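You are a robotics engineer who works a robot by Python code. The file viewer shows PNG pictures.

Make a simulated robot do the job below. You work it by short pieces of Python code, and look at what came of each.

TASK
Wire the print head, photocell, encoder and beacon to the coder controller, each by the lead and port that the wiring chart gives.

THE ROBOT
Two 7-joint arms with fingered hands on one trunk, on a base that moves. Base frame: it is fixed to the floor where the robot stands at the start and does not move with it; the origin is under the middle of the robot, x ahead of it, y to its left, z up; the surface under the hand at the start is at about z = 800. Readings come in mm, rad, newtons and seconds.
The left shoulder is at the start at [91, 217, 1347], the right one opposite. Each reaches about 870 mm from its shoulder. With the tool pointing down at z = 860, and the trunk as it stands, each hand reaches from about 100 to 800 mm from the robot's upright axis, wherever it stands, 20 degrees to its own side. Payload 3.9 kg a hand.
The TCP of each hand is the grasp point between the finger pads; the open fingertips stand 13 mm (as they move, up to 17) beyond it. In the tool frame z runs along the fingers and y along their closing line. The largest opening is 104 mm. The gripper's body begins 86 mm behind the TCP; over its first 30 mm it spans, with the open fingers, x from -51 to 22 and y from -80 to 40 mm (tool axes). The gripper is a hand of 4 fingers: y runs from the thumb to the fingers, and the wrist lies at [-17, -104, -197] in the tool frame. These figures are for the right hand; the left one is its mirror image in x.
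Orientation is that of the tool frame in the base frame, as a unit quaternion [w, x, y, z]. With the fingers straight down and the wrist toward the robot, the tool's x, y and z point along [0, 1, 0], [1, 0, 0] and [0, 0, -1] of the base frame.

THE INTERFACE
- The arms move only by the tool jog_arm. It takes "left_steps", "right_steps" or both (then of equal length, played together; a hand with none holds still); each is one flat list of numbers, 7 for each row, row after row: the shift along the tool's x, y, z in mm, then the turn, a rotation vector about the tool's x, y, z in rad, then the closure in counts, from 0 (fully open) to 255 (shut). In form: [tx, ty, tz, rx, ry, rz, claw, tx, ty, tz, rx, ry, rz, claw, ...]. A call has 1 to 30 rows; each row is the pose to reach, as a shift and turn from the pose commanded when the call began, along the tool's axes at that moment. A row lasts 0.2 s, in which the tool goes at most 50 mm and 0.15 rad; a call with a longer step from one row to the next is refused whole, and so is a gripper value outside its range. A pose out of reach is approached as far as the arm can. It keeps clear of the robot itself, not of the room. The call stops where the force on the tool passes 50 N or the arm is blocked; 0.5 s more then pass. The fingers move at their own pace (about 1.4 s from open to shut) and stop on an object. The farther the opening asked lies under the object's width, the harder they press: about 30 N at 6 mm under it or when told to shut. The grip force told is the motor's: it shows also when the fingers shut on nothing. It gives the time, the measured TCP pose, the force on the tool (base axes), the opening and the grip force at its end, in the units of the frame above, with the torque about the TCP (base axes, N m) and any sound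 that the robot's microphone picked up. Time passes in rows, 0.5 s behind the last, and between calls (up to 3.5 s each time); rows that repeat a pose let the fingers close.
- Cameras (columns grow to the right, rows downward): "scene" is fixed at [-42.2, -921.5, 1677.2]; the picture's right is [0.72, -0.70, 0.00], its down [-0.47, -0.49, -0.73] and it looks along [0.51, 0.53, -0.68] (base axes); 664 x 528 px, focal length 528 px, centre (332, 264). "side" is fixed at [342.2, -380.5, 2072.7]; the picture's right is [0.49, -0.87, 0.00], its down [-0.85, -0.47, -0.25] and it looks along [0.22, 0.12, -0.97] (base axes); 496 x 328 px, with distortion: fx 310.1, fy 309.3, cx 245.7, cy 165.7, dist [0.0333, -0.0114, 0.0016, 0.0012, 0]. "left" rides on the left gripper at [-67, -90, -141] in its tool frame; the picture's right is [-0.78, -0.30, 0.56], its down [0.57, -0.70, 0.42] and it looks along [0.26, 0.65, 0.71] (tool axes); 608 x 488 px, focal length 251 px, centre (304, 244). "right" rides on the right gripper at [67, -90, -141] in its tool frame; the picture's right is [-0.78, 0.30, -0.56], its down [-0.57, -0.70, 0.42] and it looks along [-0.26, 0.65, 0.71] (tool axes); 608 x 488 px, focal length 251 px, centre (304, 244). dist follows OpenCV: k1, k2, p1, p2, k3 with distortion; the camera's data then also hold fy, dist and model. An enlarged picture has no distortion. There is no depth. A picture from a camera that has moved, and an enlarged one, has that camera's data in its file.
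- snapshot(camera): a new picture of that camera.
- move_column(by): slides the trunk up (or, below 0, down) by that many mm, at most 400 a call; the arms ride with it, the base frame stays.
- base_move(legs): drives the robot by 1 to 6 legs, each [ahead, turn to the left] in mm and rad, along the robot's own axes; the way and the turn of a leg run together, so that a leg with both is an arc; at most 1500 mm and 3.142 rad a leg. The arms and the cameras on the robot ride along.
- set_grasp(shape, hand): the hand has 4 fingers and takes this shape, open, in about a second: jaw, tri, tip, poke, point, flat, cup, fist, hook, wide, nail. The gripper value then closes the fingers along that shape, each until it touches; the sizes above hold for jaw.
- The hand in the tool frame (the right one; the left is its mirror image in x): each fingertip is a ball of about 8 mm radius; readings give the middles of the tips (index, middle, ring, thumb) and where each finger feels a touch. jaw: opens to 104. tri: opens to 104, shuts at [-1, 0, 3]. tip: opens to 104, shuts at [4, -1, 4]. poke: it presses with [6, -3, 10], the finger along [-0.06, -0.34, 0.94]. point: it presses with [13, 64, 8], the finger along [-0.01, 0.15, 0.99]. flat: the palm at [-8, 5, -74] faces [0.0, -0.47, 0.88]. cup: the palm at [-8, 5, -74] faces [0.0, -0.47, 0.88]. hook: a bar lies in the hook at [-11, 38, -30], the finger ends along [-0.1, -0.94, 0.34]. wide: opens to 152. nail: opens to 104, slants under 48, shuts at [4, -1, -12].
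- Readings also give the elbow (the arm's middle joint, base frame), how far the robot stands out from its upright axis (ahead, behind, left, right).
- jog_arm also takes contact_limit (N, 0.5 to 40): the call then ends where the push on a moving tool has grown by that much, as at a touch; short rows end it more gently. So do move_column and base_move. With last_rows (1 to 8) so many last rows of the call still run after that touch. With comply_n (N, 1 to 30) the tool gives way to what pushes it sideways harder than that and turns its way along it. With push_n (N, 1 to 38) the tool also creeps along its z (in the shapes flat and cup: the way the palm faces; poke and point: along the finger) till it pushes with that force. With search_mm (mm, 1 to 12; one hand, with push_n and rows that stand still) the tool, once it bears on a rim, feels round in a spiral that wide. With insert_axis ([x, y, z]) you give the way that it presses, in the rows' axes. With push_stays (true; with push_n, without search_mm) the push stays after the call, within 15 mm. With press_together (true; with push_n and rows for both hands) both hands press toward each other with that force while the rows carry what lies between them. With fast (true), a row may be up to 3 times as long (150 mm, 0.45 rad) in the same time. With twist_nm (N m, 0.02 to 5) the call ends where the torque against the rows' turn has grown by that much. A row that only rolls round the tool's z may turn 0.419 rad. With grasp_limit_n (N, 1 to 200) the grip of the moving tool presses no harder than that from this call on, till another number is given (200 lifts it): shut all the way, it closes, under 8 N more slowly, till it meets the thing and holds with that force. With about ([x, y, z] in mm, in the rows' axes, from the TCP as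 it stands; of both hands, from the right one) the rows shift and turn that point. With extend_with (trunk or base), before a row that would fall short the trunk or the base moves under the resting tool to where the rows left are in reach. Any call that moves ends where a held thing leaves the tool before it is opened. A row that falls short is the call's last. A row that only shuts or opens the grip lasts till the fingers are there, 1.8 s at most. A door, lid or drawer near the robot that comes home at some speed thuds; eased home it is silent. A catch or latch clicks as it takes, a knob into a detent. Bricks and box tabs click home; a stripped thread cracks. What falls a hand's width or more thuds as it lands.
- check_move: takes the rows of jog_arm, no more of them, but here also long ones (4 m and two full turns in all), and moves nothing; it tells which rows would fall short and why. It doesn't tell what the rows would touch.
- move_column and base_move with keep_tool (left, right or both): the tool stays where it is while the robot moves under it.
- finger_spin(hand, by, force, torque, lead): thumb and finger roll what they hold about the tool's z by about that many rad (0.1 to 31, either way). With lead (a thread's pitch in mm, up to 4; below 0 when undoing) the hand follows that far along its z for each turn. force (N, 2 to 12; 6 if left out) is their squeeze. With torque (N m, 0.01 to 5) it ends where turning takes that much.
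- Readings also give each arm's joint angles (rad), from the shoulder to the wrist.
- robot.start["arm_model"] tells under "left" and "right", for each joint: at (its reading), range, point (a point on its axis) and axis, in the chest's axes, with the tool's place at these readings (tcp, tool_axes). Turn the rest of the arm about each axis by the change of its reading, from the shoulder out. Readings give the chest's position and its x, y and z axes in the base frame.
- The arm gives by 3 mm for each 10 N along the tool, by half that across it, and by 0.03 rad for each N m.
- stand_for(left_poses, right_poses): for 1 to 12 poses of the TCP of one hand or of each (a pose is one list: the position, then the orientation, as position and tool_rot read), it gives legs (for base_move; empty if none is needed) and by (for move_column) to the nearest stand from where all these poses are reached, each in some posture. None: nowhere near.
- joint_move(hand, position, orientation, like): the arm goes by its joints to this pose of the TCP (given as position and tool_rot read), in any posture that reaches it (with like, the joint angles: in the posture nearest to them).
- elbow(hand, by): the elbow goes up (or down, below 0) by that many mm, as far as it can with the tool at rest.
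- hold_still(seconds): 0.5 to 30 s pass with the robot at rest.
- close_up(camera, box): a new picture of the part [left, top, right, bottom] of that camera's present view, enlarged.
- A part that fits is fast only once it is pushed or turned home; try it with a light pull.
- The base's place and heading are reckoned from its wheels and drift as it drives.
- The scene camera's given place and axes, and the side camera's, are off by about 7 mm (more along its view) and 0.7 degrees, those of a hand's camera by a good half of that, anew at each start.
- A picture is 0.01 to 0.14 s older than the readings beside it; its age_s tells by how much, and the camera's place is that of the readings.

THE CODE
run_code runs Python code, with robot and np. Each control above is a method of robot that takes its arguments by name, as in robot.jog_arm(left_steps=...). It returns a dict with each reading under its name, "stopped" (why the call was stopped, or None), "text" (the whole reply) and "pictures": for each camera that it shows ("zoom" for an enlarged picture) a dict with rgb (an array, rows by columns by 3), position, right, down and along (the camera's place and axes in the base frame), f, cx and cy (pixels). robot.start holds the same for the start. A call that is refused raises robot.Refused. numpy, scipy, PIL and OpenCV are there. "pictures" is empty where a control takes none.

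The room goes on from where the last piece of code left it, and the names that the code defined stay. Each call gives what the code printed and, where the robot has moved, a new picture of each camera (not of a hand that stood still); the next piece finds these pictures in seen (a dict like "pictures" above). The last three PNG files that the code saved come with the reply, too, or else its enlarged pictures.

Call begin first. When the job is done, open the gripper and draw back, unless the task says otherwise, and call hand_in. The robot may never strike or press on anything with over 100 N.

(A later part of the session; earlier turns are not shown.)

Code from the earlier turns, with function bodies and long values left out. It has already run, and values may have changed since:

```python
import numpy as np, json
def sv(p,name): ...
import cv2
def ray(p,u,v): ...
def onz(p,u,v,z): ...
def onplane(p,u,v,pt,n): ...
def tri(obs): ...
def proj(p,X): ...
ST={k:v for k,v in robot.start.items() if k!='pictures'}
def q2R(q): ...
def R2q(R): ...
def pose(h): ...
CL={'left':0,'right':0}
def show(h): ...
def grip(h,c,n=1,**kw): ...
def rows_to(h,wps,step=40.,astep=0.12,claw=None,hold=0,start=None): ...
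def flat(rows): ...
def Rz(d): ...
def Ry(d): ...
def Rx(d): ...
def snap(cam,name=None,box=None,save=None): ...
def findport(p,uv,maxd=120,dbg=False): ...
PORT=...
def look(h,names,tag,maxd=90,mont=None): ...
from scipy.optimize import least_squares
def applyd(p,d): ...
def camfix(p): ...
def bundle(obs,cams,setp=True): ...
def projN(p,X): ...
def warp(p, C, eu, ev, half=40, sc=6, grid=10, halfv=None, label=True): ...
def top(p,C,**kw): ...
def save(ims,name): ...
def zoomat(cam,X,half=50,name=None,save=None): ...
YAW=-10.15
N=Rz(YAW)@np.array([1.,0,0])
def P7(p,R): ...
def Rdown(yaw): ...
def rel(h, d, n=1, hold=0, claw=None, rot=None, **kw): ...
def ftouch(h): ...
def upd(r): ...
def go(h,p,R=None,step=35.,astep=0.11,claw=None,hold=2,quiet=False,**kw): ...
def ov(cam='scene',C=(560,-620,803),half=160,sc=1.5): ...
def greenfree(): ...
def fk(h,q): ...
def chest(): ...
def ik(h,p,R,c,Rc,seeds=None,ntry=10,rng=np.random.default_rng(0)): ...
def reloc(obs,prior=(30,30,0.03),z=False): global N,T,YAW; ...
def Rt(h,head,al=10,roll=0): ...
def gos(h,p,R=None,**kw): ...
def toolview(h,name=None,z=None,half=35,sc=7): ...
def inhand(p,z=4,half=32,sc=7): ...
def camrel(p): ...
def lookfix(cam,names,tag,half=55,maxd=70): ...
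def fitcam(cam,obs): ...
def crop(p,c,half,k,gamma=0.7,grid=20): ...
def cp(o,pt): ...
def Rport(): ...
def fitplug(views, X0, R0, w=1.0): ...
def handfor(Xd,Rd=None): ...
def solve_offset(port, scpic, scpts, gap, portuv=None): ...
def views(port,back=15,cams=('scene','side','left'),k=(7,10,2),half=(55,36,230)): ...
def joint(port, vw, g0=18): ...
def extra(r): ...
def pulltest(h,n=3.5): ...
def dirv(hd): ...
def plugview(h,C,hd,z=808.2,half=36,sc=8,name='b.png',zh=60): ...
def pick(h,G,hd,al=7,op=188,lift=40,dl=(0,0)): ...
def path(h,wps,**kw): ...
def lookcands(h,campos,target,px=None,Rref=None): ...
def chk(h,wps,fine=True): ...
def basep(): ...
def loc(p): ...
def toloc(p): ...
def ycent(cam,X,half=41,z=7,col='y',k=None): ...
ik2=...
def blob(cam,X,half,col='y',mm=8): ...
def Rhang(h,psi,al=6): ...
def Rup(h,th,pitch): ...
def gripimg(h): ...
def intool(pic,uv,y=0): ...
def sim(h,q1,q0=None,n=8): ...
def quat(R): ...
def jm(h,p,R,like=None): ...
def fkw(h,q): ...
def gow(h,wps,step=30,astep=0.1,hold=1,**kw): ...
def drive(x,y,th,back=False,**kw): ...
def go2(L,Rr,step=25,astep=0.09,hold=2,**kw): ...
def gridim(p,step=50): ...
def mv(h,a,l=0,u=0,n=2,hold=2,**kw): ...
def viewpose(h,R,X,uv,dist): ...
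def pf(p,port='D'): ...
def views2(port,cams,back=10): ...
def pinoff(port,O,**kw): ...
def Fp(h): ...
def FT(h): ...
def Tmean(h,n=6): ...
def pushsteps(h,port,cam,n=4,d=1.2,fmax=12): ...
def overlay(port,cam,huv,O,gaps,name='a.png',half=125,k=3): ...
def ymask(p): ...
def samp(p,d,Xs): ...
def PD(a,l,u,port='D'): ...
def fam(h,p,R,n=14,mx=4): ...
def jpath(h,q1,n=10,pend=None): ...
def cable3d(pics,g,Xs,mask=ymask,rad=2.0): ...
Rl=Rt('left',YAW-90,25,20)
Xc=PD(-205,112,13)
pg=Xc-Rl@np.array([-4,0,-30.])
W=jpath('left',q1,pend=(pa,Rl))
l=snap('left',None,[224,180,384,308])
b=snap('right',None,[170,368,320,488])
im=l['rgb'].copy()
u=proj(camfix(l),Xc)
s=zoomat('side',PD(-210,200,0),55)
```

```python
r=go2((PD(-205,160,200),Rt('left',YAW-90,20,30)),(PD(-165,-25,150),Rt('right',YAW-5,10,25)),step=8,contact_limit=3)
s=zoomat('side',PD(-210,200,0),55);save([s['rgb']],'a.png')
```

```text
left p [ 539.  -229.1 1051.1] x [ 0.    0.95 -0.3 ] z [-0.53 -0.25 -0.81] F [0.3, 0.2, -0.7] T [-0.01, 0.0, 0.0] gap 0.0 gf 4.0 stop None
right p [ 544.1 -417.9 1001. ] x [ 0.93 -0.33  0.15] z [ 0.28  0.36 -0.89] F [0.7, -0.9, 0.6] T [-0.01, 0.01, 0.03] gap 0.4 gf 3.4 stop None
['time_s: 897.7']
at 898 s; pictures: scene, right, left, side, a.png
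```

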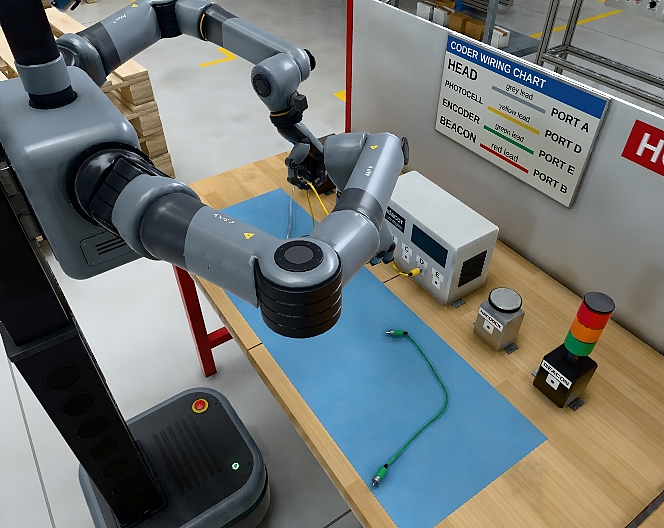

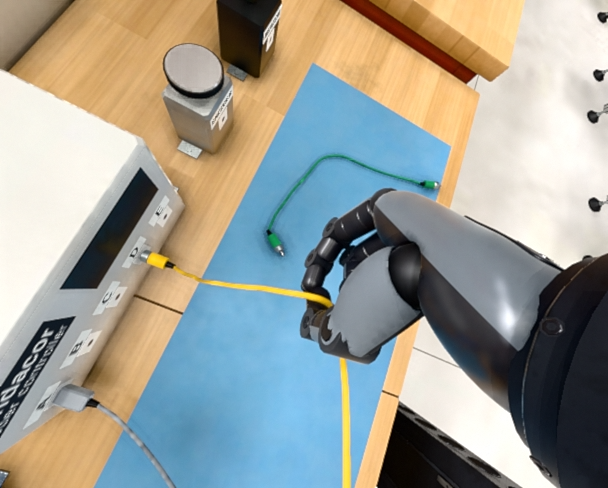

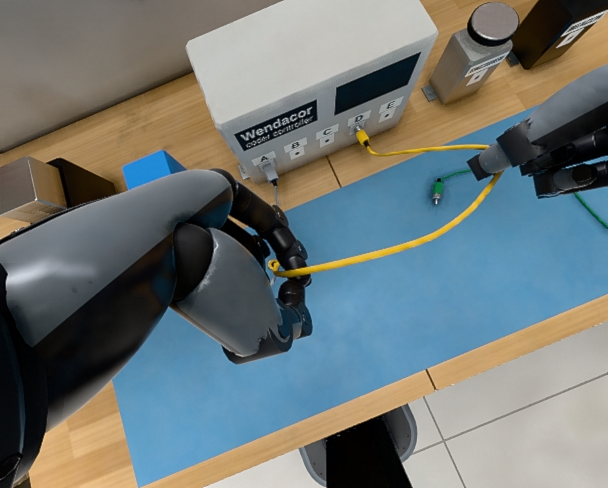

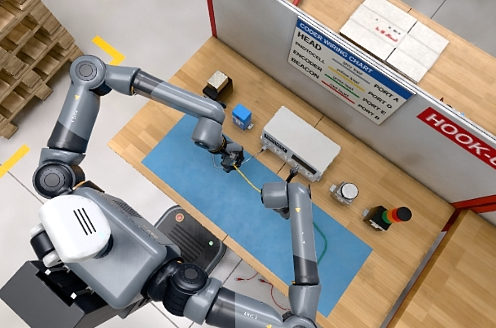

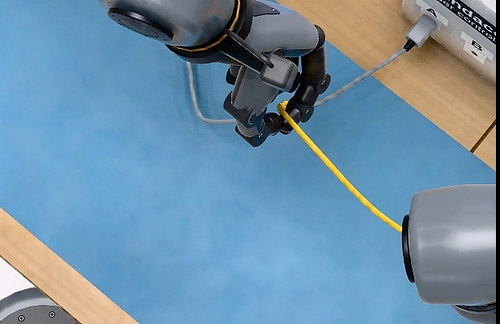

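```python
r=grip('right',120,n=2)
r=mv('right',-15,-10,70,n=4,hold=0)
r=go('left',PD(-200,205,275),Rt('left',YAW-90,20,30),step=15,contact_limit=3)
r=mv('right',-80,-70,0,n=4,hold=0)
r=upd(robot.set_grasp(shape='tri',hand='right'));CL['right']=0
Rh=Rhang('right',YAW+50,10);pw=PD(-200,205,110)-Rh[:,2]*170
q1=min([o[1] for o in ik2('right',pw,Rh,ntry=20)],key=lambda q:np.abs(q-[0.3,1.4,-1.,2,-0.3,0.8,-0.6]).sum());print(q1,ST['right_joint angles'])
W=jpath('right',q1,pend=(pw,Rh));print([pf(w[0]).tolist() for w in W]);print(chk('right',W))
```

```text
right p [ 528.4 -424.8 1070.6] x [ 0.93 -0.33  0.16] z [ 0.28  0.36 -0.89] F [0.8, 0.4, -1.3] T [-0.01, 0.0, 0.04] gap 55.3 gf 0.1 stop None
left p [ 551.4 -185.2 1124.4] x [-0.    0.95 -0.3 ] z [-0.52 -0.25 -0.81] F [0.7, -0.1, -0.7] T [0.01, -0.03, 0.0] gap 0.0 gf 3.8 stop None
right p [ 436.7 -479.2 1070.2] x [ 0.93 -0.33  0.15] z [ 0.28  0.36 -0.89] F [0.5, -0.8, 0.5] T [0.02, -0.01, 0.0] gap 55.3 gf 0.0 stop None
[-0.7   1.38 -0.15  2.16 -0.39  1.03 -0.5 ] [0.677, 2.395, -0.827, 2.311, -1.279, 1.117, -1.04]
[[-271.0, -66.0, 190.0], [-283.0, -28.0, 166.0], [-297.0, 8.0, 150.0], [-310.0, 41.0, 140.0], [-319.0, 68.0, 136.0], [-324.0, 89.0, 136.0], [-324.0, 101.0, 139.0], [-320.0, 103.0, 141.0], [-314.0, 95.0, 142.0], [-308.0, 77.0, 140.0]]
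every row is in reach
at 912 s; pictures: scene, right, left, side
```

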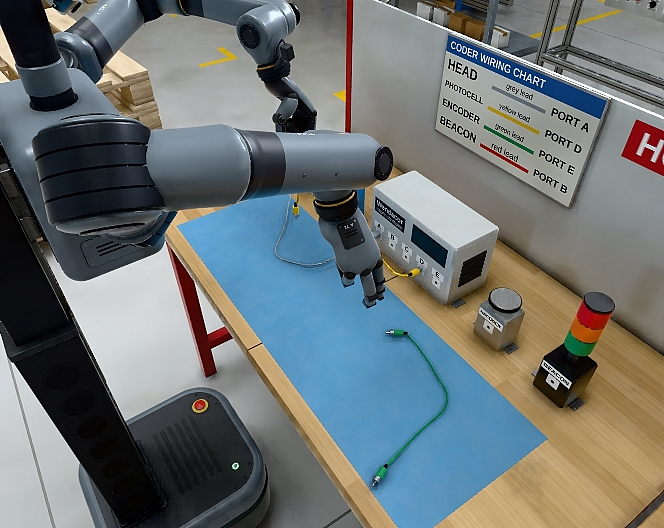

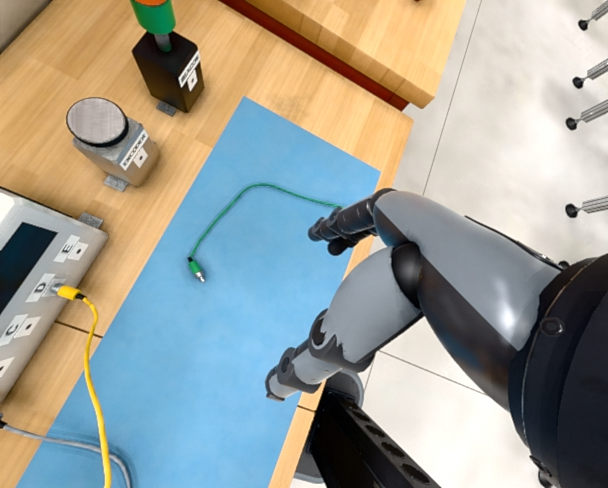

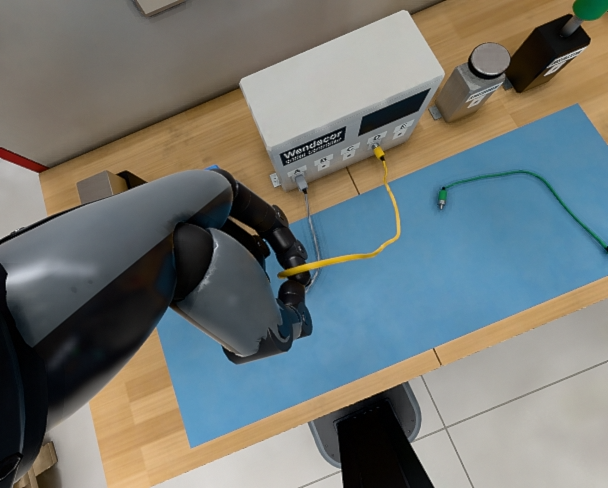

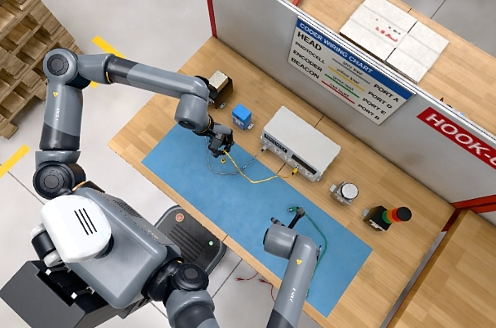

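```python
r=grip('right',160,n=1)
Rh=Rhang('right',YAW+35,10);pw=PD(-200,215,130)-Rh[:,2]*120
sol=[o[1] for o in ik2('right',pw,Rh,ntry=24)]
q1=min(sol,key=lambda q:np.abs(q-[0.3,1.4,-1.,2,-0.3,0.8,-0.6]).sum());print(q1,ST['right_joint angles'])
W=jpath('right',q1,pend=(pw,Rh));print([pf(w[0]).tolist() for w in W]);t=chk('right',W);print(t)
if t.startswith('every'):
    r=gow('right',W[:5],step=35,astep=0.12,hold=0)
    r=gow('right',W[5:],step=35,astep=0.12,hold=2)
```

```text
[-0.7   1.03 -0.22  2.35 -0.79  0.67 -0.2 ] [0.677, 2.395, -0.827, 2.311, -1.279, 1.117, -1.04]
[[-268.0, -55.0, 181.0], [-282.0, -4.0, 151.0], [-299.0, 44.0, 131.0], [-315.0, 88.0, 122.0], [-326.0, 125.0, 122.0], [-331.0, 153.0, 128.0], [-329.0, 171.0, 137.0], [-321.0, 176.0, 146.0], [-309.0, 168.0, 151.0], [-297.0, 147.0, 151.0]]
every row is in reach
right p [ 417.2 -240.5  973.6] x [ 0.68 -0.53 -0.51] z [ 0.37  0.85 -0.38] F [0.9, 0.6, 0.4] T [-0.01, -0.01, 0.01] gap 38.4 gf 0.0 stop None
   q [0.386, 1.791, -0.951, 2.353, -0.963, 0.822, -0.67] ['time_s: 923.2']
right p [ 444.2 -227.2 1002.4] x [-0.15 -0.07 -0.99] z [ 0.9   0.41 -0.17] F [0.1, -0.1, -0.4] T [-0.02, 0.0, 0.0] gap 38.4 gf 0.0 stop None
   q [-0.688, 1.534, -0.361, 2.529, 0.087, 0.469, -0.979] ['time_s: 927.1']
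at 927 s; pictures: scene, right, side
```

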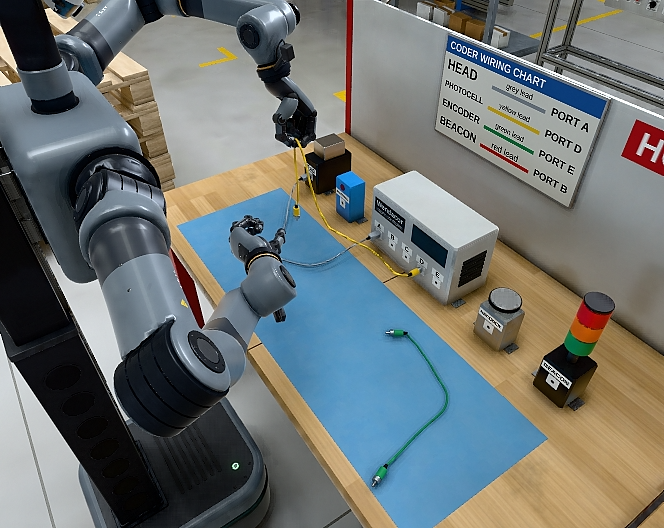

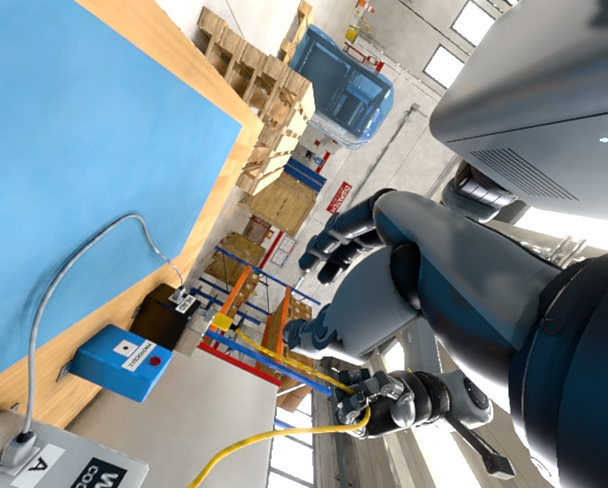

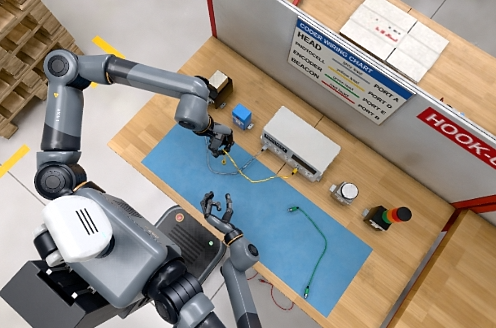

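```python
def locplug(X,cams,col='y'):
    obs=[];ps=[]
    for cam in cams:
        u,p=blob(cam,X,{'scene':40,'side':41}.get(cam,50),col)
        ps.append(p)
        if u is not None: obs.append((camfix(p),u))
    def res(x): return np.concatenate([(proj(q,x)-u)/q['f']*np.linalg.norm(x-q['position']) for q,u in obs])
    s=least_squares(res,X);print('plug',s.x,pf(s.x),'res',s.fun.round(1));return s.x,ps
sc=snap('scene');rr=snap('right')
def res(x): return np.concatenate([proj(camfix(sc),x)-[296,211],proj(camfix(rr),x)-[222,321]])
X=least_squares(res,PD(-200,215,130)).x;print(pf(X))
for i in range(3):
    X,ps=locplug(X,['scene','right']);r=upd(robot.hold_still(seconds=0.7))
save([ps[0]['rgb'][:488],ps[1]['rgb']],'a.png')
```

```text
[-189.  221.  108.]
plug [ 561.79 -174.02  959.03] [-191.  218.  108.] res [-1.6 -0.3 -0.9  1.1]
plug [ 561.6  -173.91  959.05] [-191.  218.  108.] res [-1.9 -0.3 -1.   1.3]
plug [ 561.81 -174.01  958.99] [-191.  218.  108.] res [-1.6 -0.3 -0.9  1.1]
at 933 s; pictures: scene, side, a.png
```

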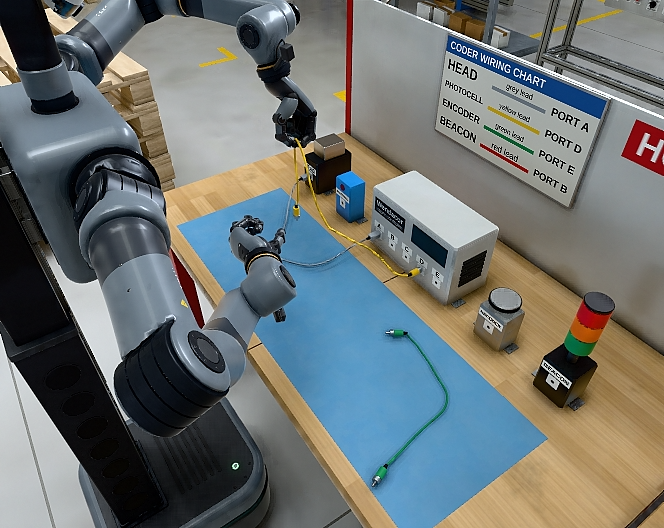

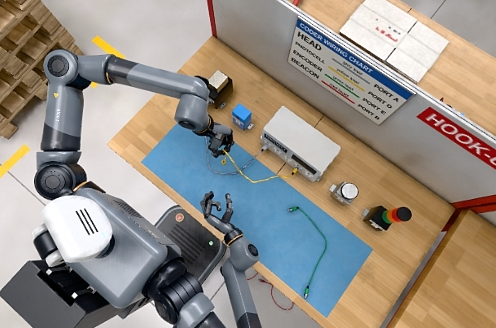

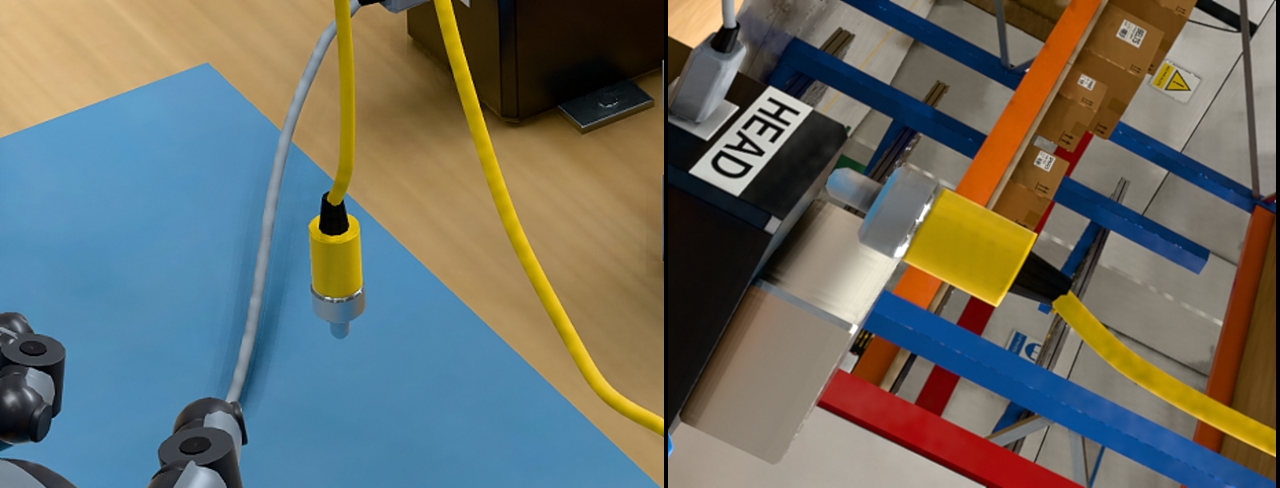

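```python
Xb=X.copy();tb=np.array([-2.5,0,1.0])
Rh=Rhang('right',YAW+35,8);pg=Xb-Rh@tb
r=grip('right',175,n=1,grasp_limit_n=15)
r=gos('right',pg-dirv(YAW+35)*60,Rh,step=20)
X1,ps=locplug(Xb,['scene','right'])
r=gos('right',pg-dirv(YAW+35)*22,Rh,step=10,hold=3)
X2_,ps2=locplug(Xb,['scene','right'])
p,R=pose('right');print('in tool',R.T@(X2_-p))
save([ps2[0]['rgb'][:488],gripimg('right')['rgb']],'a.png')
```

```text
right p [ 505.4 -199.2  954.4] x [-0.13 -0.06 -0.99] z [ 0.9   0.41 -0.14] F [-0.3, 0.7, 0.0] T [-0.03, 0.02, 0.0] gap 33.5 gf 0.0 stop None
plug [ 567.82 -179.93  958.01] [-184.  213.  107.] res [ 7.   0.5  3.5 -5.2]
right p [ 539.6 -185.3  958.2] x [-0.12 -0.06 -0.99] z [ 0.9   0.42 -0.14] F [-0.7, -1.3, 0.3] T [0.03, -0.01, -0.01] gap 33.5 gf 0.1 stop None
plug [ 563.26 -174.11  957.63] [-190.  218.  107.] res [-0.3  0.  -0.1  0.2]
in tool [-2.97  0.24 26.  ]
at 941 s; pictures: scene, right, side, a.png
```

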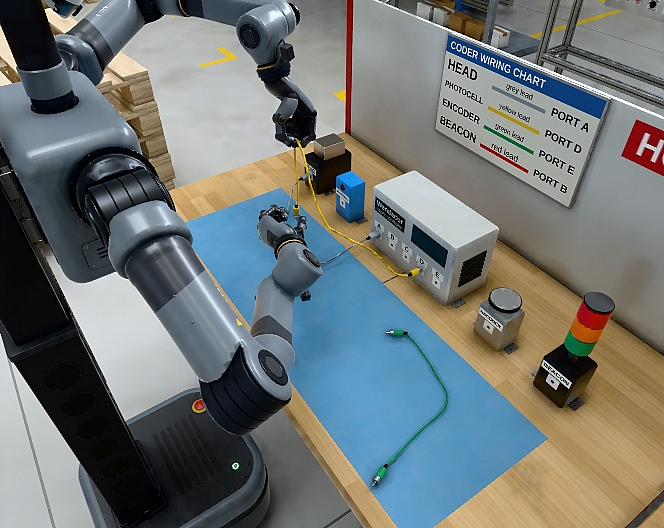

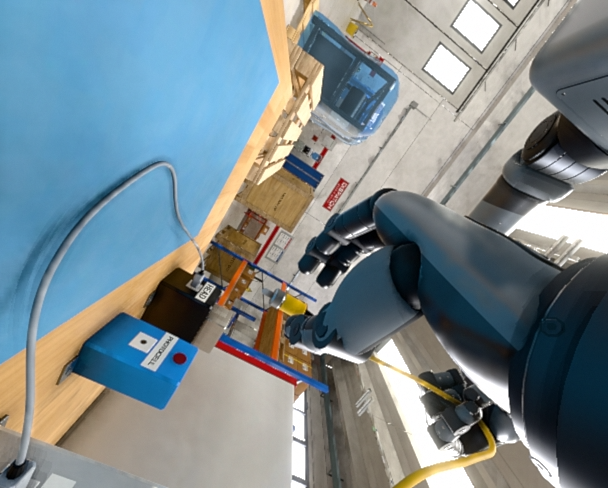

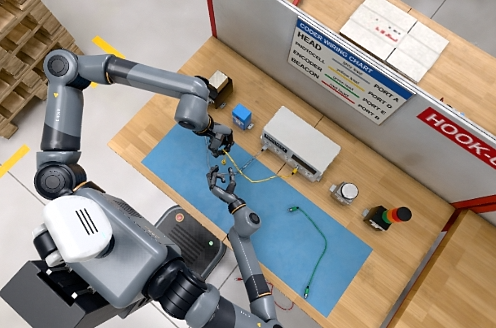

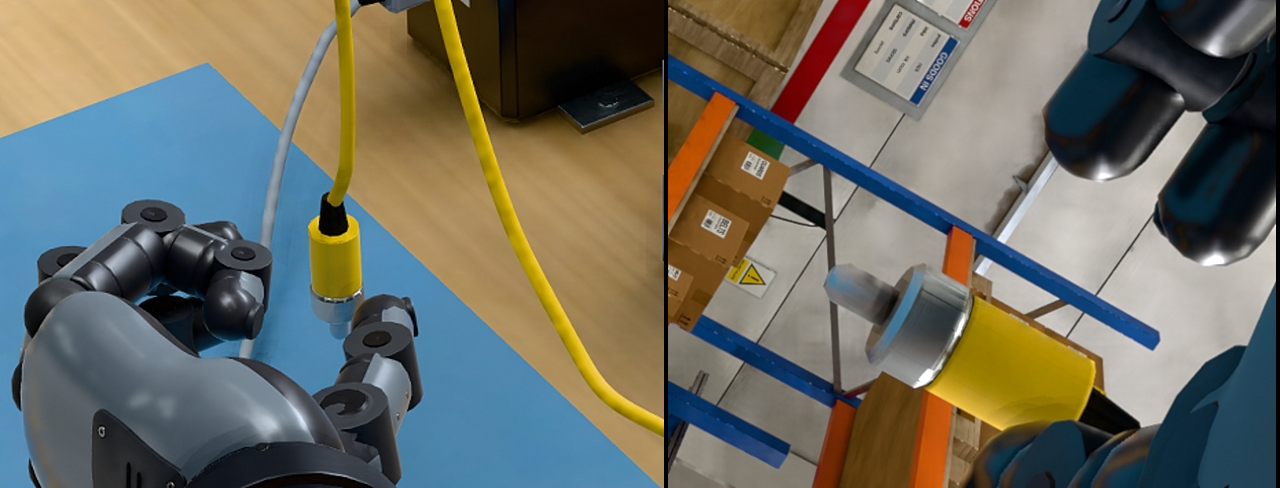

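```python
p,R=pose('right');d=R@(np.array([-3.3,0.2,25.3])-tb)
r=rel('right',d,n=6,hold=3)
s=zoomat('side',Xb,41);im,o=crop(s,proj(camfix(s),Xb),60,5,grid=500)
s2=zoomat('scene',Xb,55);im2,o=crop(s2,proj(camfix(s2),Xb),100,3,grid=500)
gr=gripimg('right');save([im,im2],'a.png');save([gridim(gr)],'b.png')
```

```text
right p [ 563.4 -173.3  955.4] x [-0.12 -0.06 -0.99] z [ 0.9   0.42 -0.14] F [-0.6, 0.2, 0.3] T [0.01, -0.02, 0.0] gap 33.5 gf 0.1 stop None
    right_mean force: [-0.15, 0.15, -0.05]
at 945 s; pictures: scene, right, side, a.png, b.png
```

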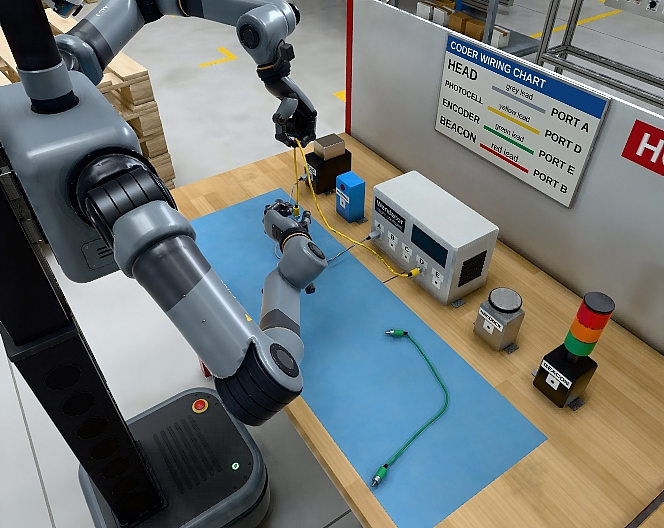

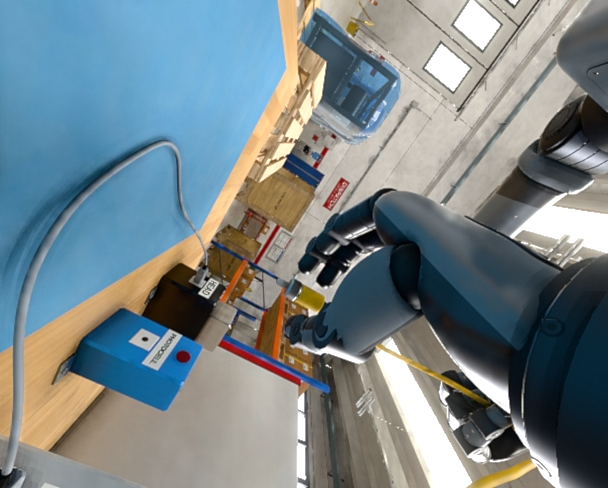

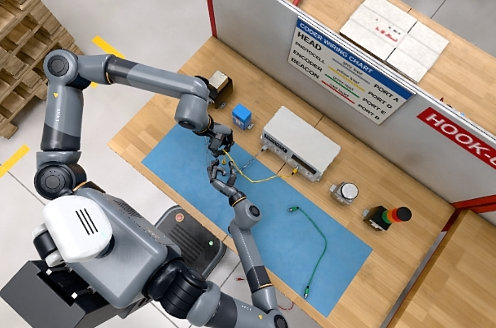

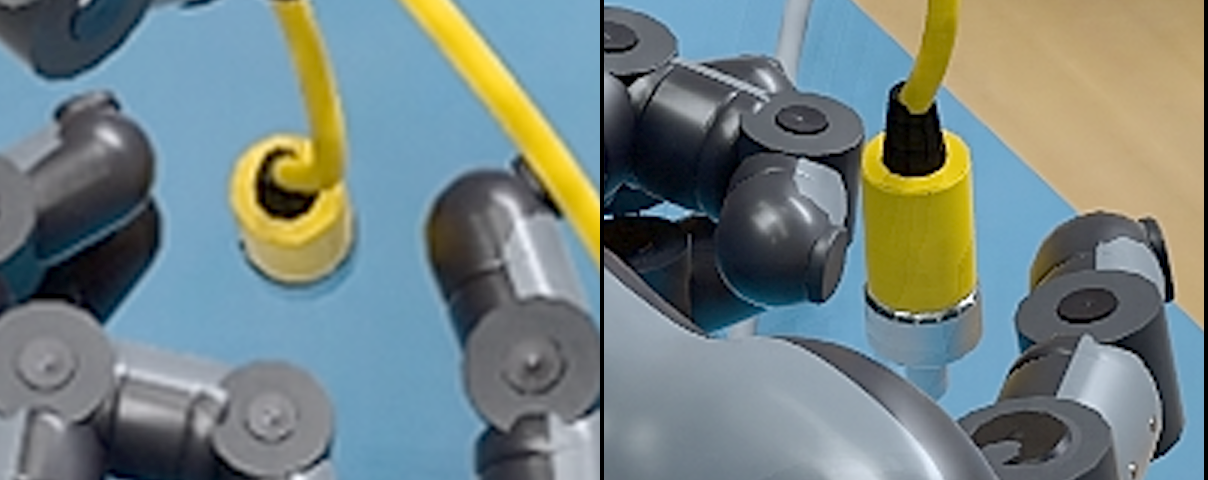

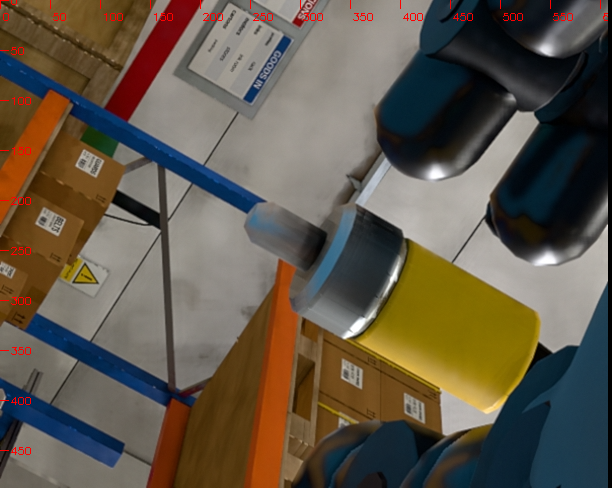

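```python
print(intool(gr,(270,228),0),intool(gr,(325,258),0),intool(gr,(514,362),0))
p,R=pose('right')
r=rel('right',R@np.array([-0.7,0,2.0]),n=2,hold=2)
r=grip('right',255,n=4,grasp_limit_n=15);show('right');print(ST['right_fingertips'],ST['right_touch'])
s=zoomat('side',Xb,41);im,o=crop(s,proj(camfix(s),Xb),60,5,grid=500)
s2=zoomat('scene',Xb,55);im2,o=crop(s2,proj(camfix(s2),Xb),100,3,grid=500)
gr=gripimg('right');save([im,im2],'a.png');save([gridim(gr)],'b.png')
```

```text
[23.69 -0.    7.62] [16.19 -0.    6.4 ] [-10.43   0.     2.29]
right p [ 563.9 -172.5  956.3] x [-0.12 -0.06 -0.99] z [ 0.9   0.42 -0.14] F [-0.3, 0.3, 0.2] T [0.02, -0.02, 0.0] gap 33.5 gf 0.1 stop None
    right_mean force: [0.27, 0.04, 0.08]
right p [ 563.9 -172.5  956.3] x [-0.12 -0.06 -0.99] z [ 0.9   0.42 -0.14] F [0.0, -0.3, 0.3] T [-0.02, 0.02, 0.0] gap 10.0 gf 14.5 stop None
[[8.2, 12.0, 4.0], [-10.7, 10.0, 3.7], [-30.6, -6.4, -62.3], [-0.2, -14.1, 1.9]] [[8.0, 7.4, 3.1], [-9.4, 4.4, 1.5], None, [0.5, -9.0, 1.9]]
at 951 s; pictures: scene, right, side, a.png, b.png
```

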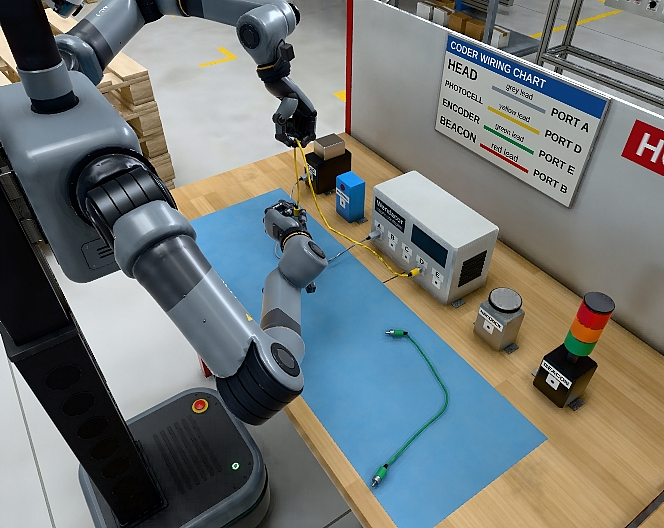

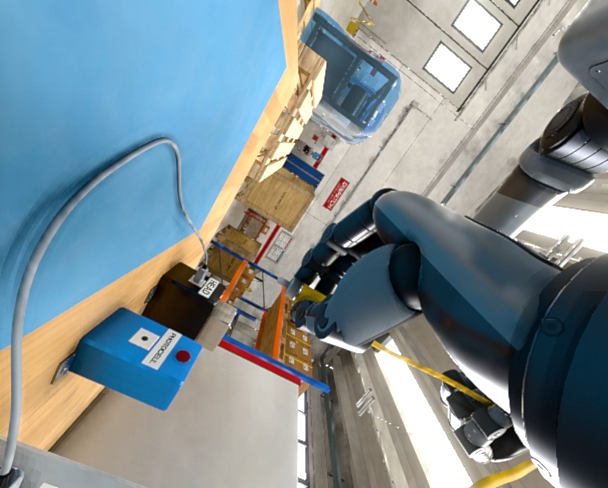

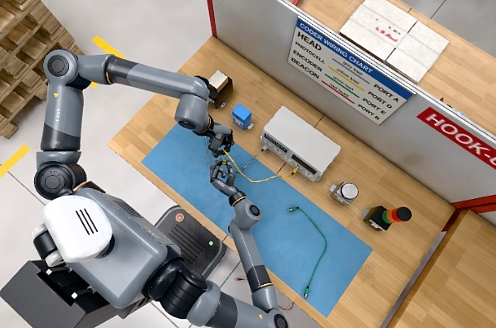

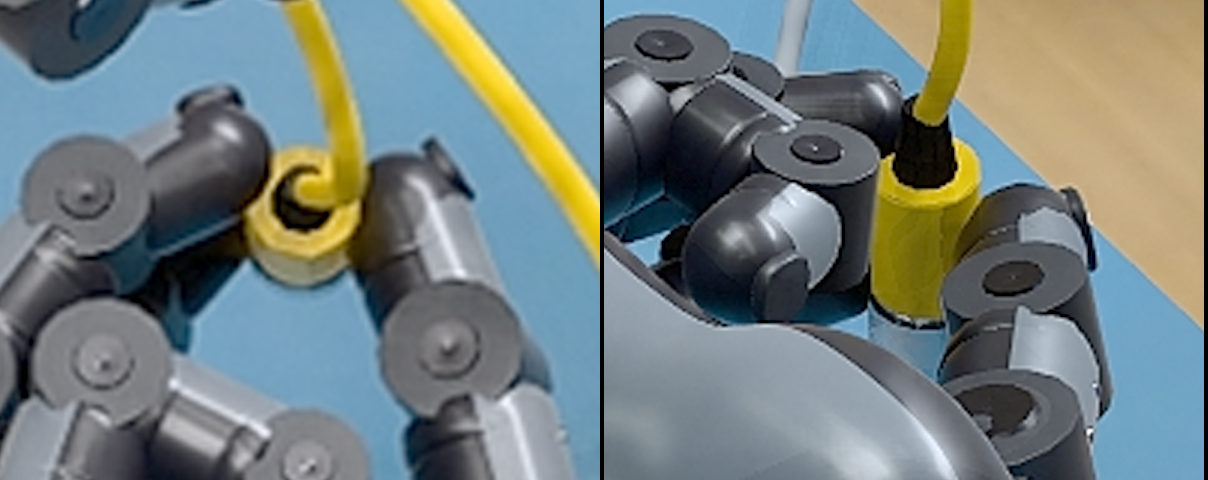

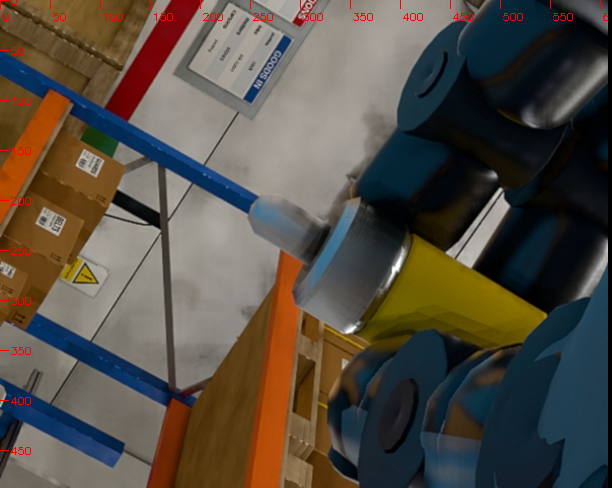

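```python
Rl=pose('left')[1]
r=gos('left',PD(-125,285,195),Rl,step=15,contact_limit=3)
r=grip('left',120,n=2)
r=mv('left',10,40,90,n=4,hold=1)
show('right');print(ST['right_touch'])
```

```text
left p [ 639.2 -119.3 1045.5] x [ 0.    0.96 -0.29] z [-0.53 -0.25 -0.81] F [0.0, 0.1, -0.4] T [0.02, -0.04, 0.01] gap 0.0 gf 3.1 stop None
left p [ 652.4  -84.3 1129.9] x [ 0.01  0.96 -0.29] z [-0.54 -0.24 -0.81] F [-5.8, -5.5, -10.2] T [0.08, 0.35, -0.27] gap 56.2 gf 0.1 stop None
right p [ 567.  -171.6  960.8] x [-0.12 -0.05 -0.99] z [ 0.9   0.42 -0.13] F [6.2, 4.2, 8.1] T [-0.04, -0.03, 0.0] gap 9.0 gf 15.5 stop None
[[7.8, 6.1, 2.1], [-10.4, 5.4, 5.5], None, [-1.7, -8.3, 3.5]]
at 962 s; pictures: scene, left, side
```

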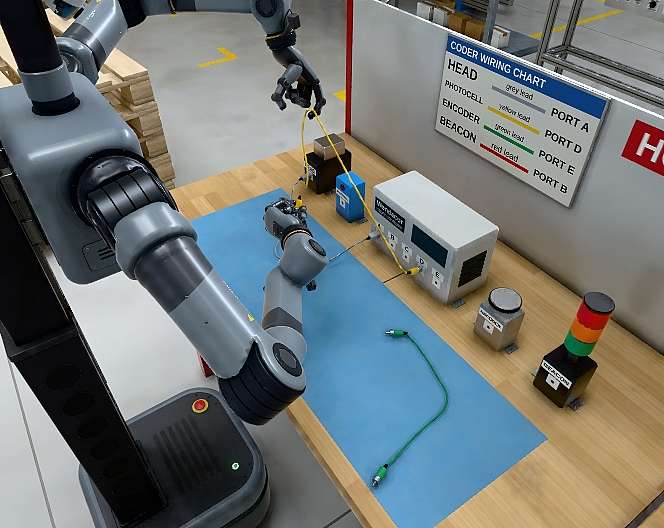

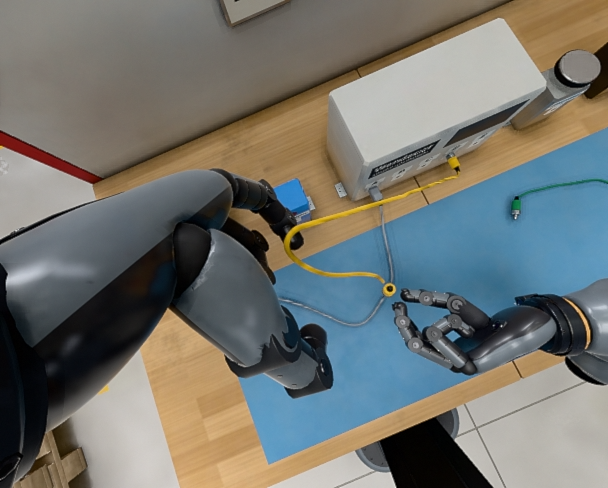

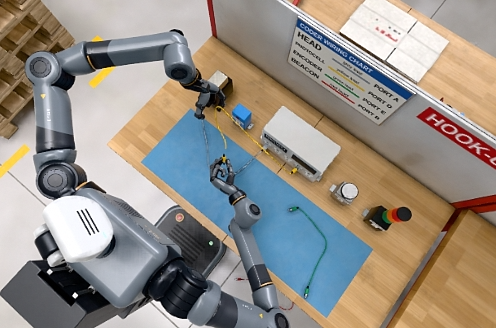

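```python
r=grip('left',255,n=3,grasp_limit_n=4);show('left');show('right')
r=grip('right',170,n=1)
p,R=pose('right');r=rel('right',-dirv(YAW+35)*70,n=4,hold=1)
r=upd(robot.hold_still(seconds=3));show('left')
s=zoomat('scene',PORT['D']-N*20,40);save([s['rgb']],'a.png')
```

```text
left p [ 655.3  -82.9 1135.8] x [ 0.    0.96 -0.29] z [-0.53 -0.25 -0.81] F [0.4, -1.2, -1.5] T [0.03, 0.05, -0.05] gap 43.2 gf 0.0 stop stopped in row 1 (right hand): the held thing left the tool; the commanded pose is now the measured one
right p [ 565.2 -174.4  956.4] x [-0.12 -0.06 -0.99] z [ 0.9   0.42 -0.14] F [0.2, 0.0, 0.4] T [0.04, 0.0, -0.02] gap 0.1 gf 14.9 stop stopped in row 1 (right hand): the held thing left the tool; the commanded pose is now the measured one
right p [ 501.1 -203.6  957.5] x [-0.12 -0.06 -0.99] z [ 0.9   0.42 -0.14] F [0.0, 0.1, -0.1] T [0.0, -0.01, -0.01] gap 35.7 gf 0.1 stop None
left p [ 655.6  -83.7 1134.8] x [ 0.    0.96 -0.29] z [-0.53 -0.25 -0.81] F [-0.2, -3.5, 0.2] T [0.09, 0.04, -0.05] gap 0.1 gf 4.0 stop None
at 974 s; pictures: scene, right, left, side, a.png
```

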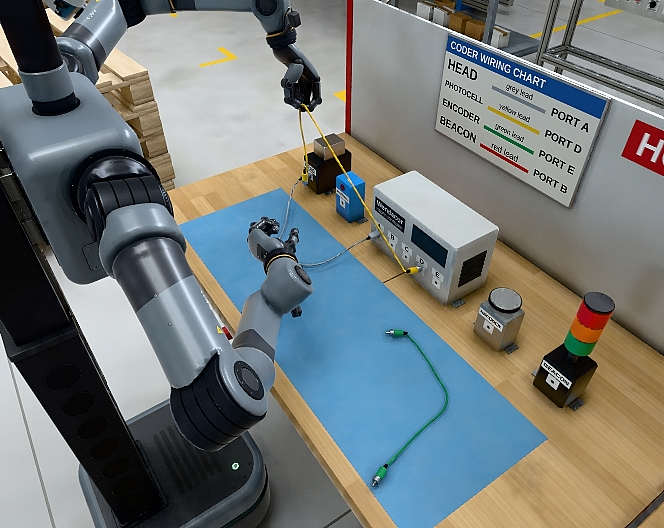

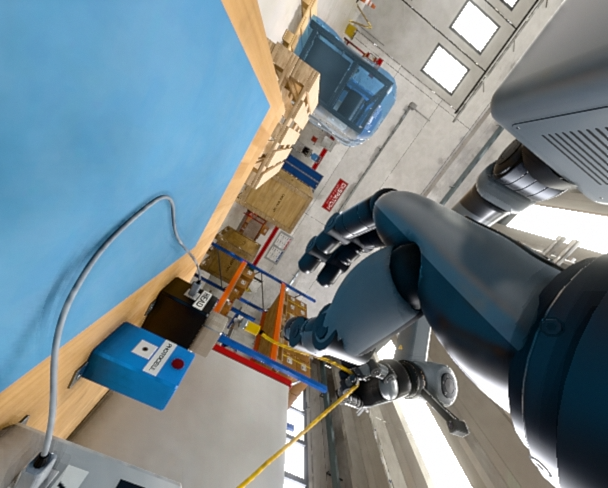

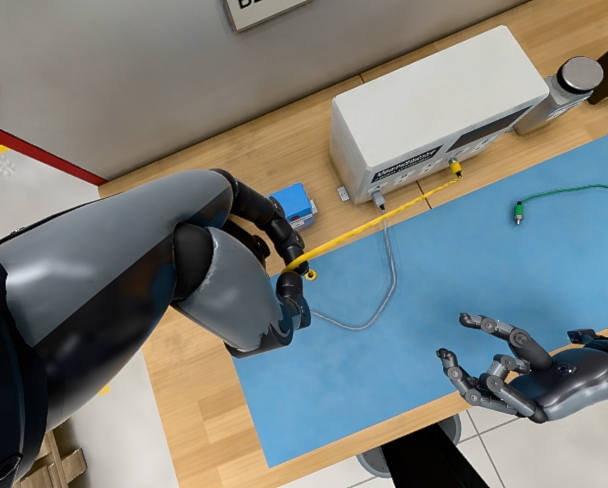

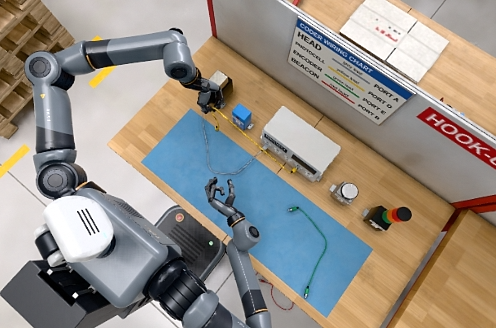

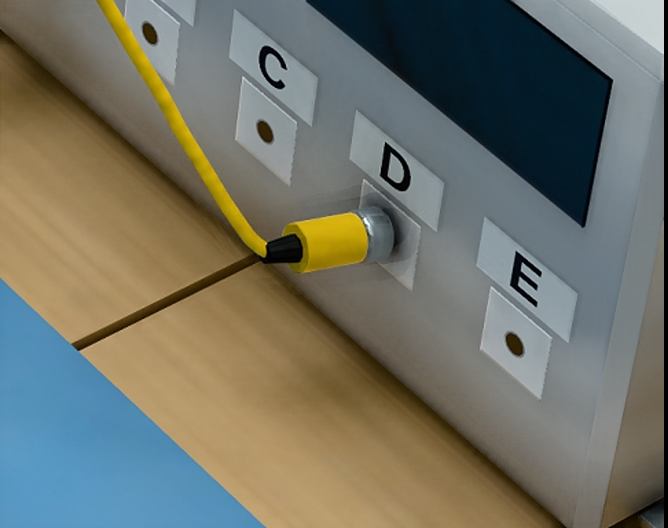

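```python
Rl=pose('left')[1]
r=gos('left',PD(-170,250,280),Rl,step=12)
r=upd(robot.hold_still(seconds=2));show('left')
s=zoomat('scene',PORT['D']-N*20,40);s2=zoomat('side',PORT['D']-N*20,41);save([s['rgb']],'a.png')
im,o=crop(s2,proj(camfix(s2),PORT['D']-N*15),50,7);save([im],'b.png')
```

```text
left p [ 587.9 -145.9 1131.4] x [ 0.    0.95 -0.3 ] z [-0.52 -0.25 -0.81] F [-0.3, 0.6, 0.4] T [-0.03, 0.0, 0.0] gap 0.1 gf 3.9 stop None
left p [ 588.  -145.9 1131.3] x [ 0.    0.95 -0.3 ] z [-0.52 -0.25 -0.81] F [0.0, 0.6, 0.1] T [-0.02, 0.0, 0.01] gap 0.1 gf 4.7 stop None
at 982 s; pictures: scene, left, side, a.png, b.png
```

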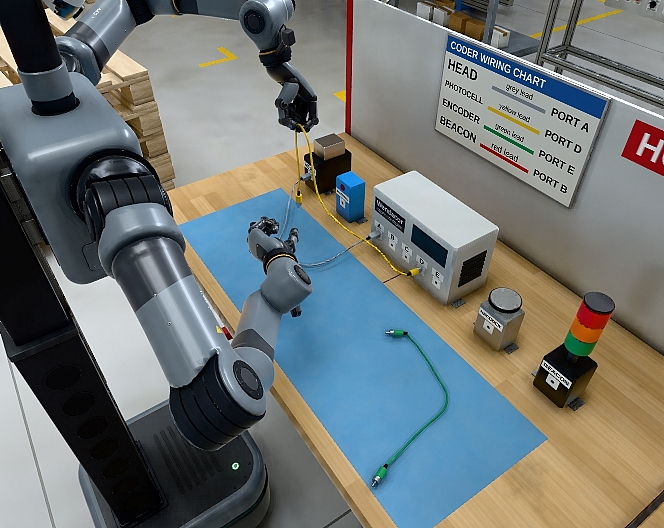

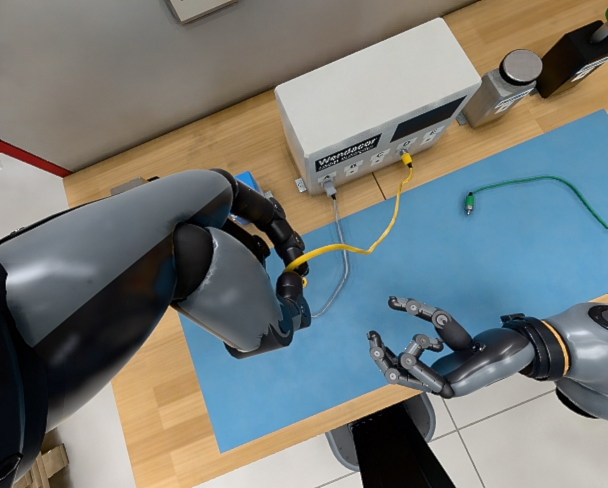

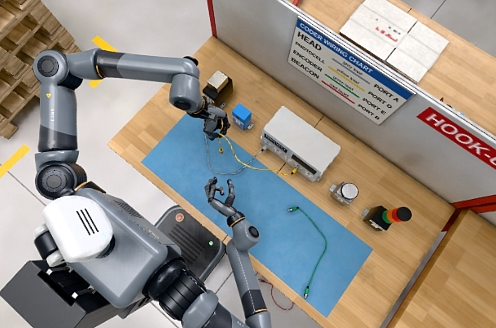

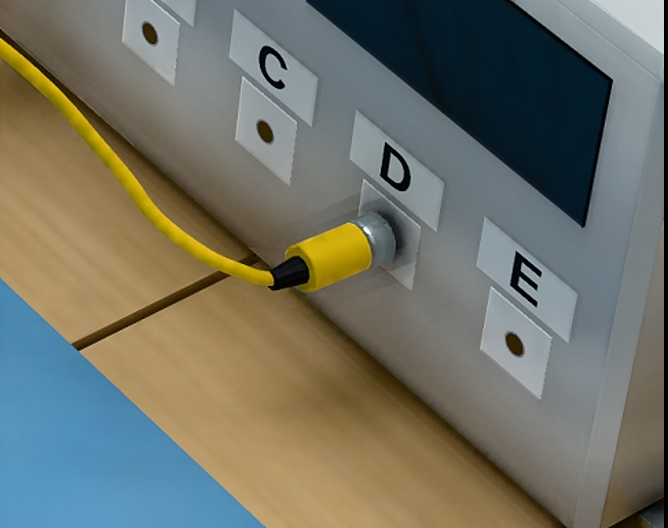

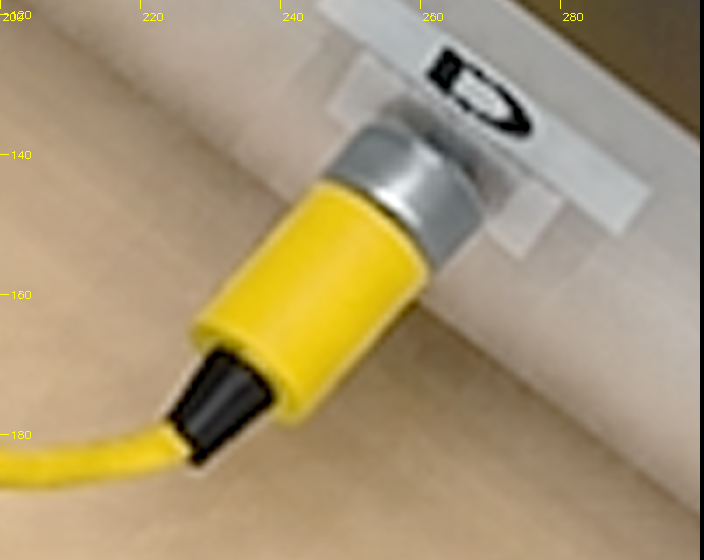

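```python
r=gos('left',PD(-185,225,275),Rt('left',YAW-90,15,10),step=10,astep=0.05)
r=upd(robot.hold_still(seconds=12))
sc=snap('scene');rr=snap('right')
Xb=PD(-185,225,108)
for i in range(3):
    Xb,ps=locplug(Xb,['scene','right']);r=upd(robot.hold_still(seconds=0.7))
save([ps[0]['rgb'][:488],ps[1]['rgb']],'a.png')
```

```text
left p [ 569.4 -167.5 1125.3] x [ 0.13  0.96 -0.26] z [-0.21 -0.23 -0.95] F [-0.6, -0.1, -0.4] T [-0.01, -0.01, 0.01] gap 0.1 gf 3.8 stop None
plug [ 579.49 -166.84  961.21] [-175.  228.  111.] res [ 1.5  0.1  0.7 -1.1]
plug [ 579.46 -166.85  961.14] [-175.  228.  111.] res [ 1.4  0.1  0.7 -1.1]
plug [ 579.48 -166.84  961.11] [-175.  228.  111.] res [ 1.4  0.1  0.7 -1.1]
at 1002 s; pictures: scene, left, side, a.png
```

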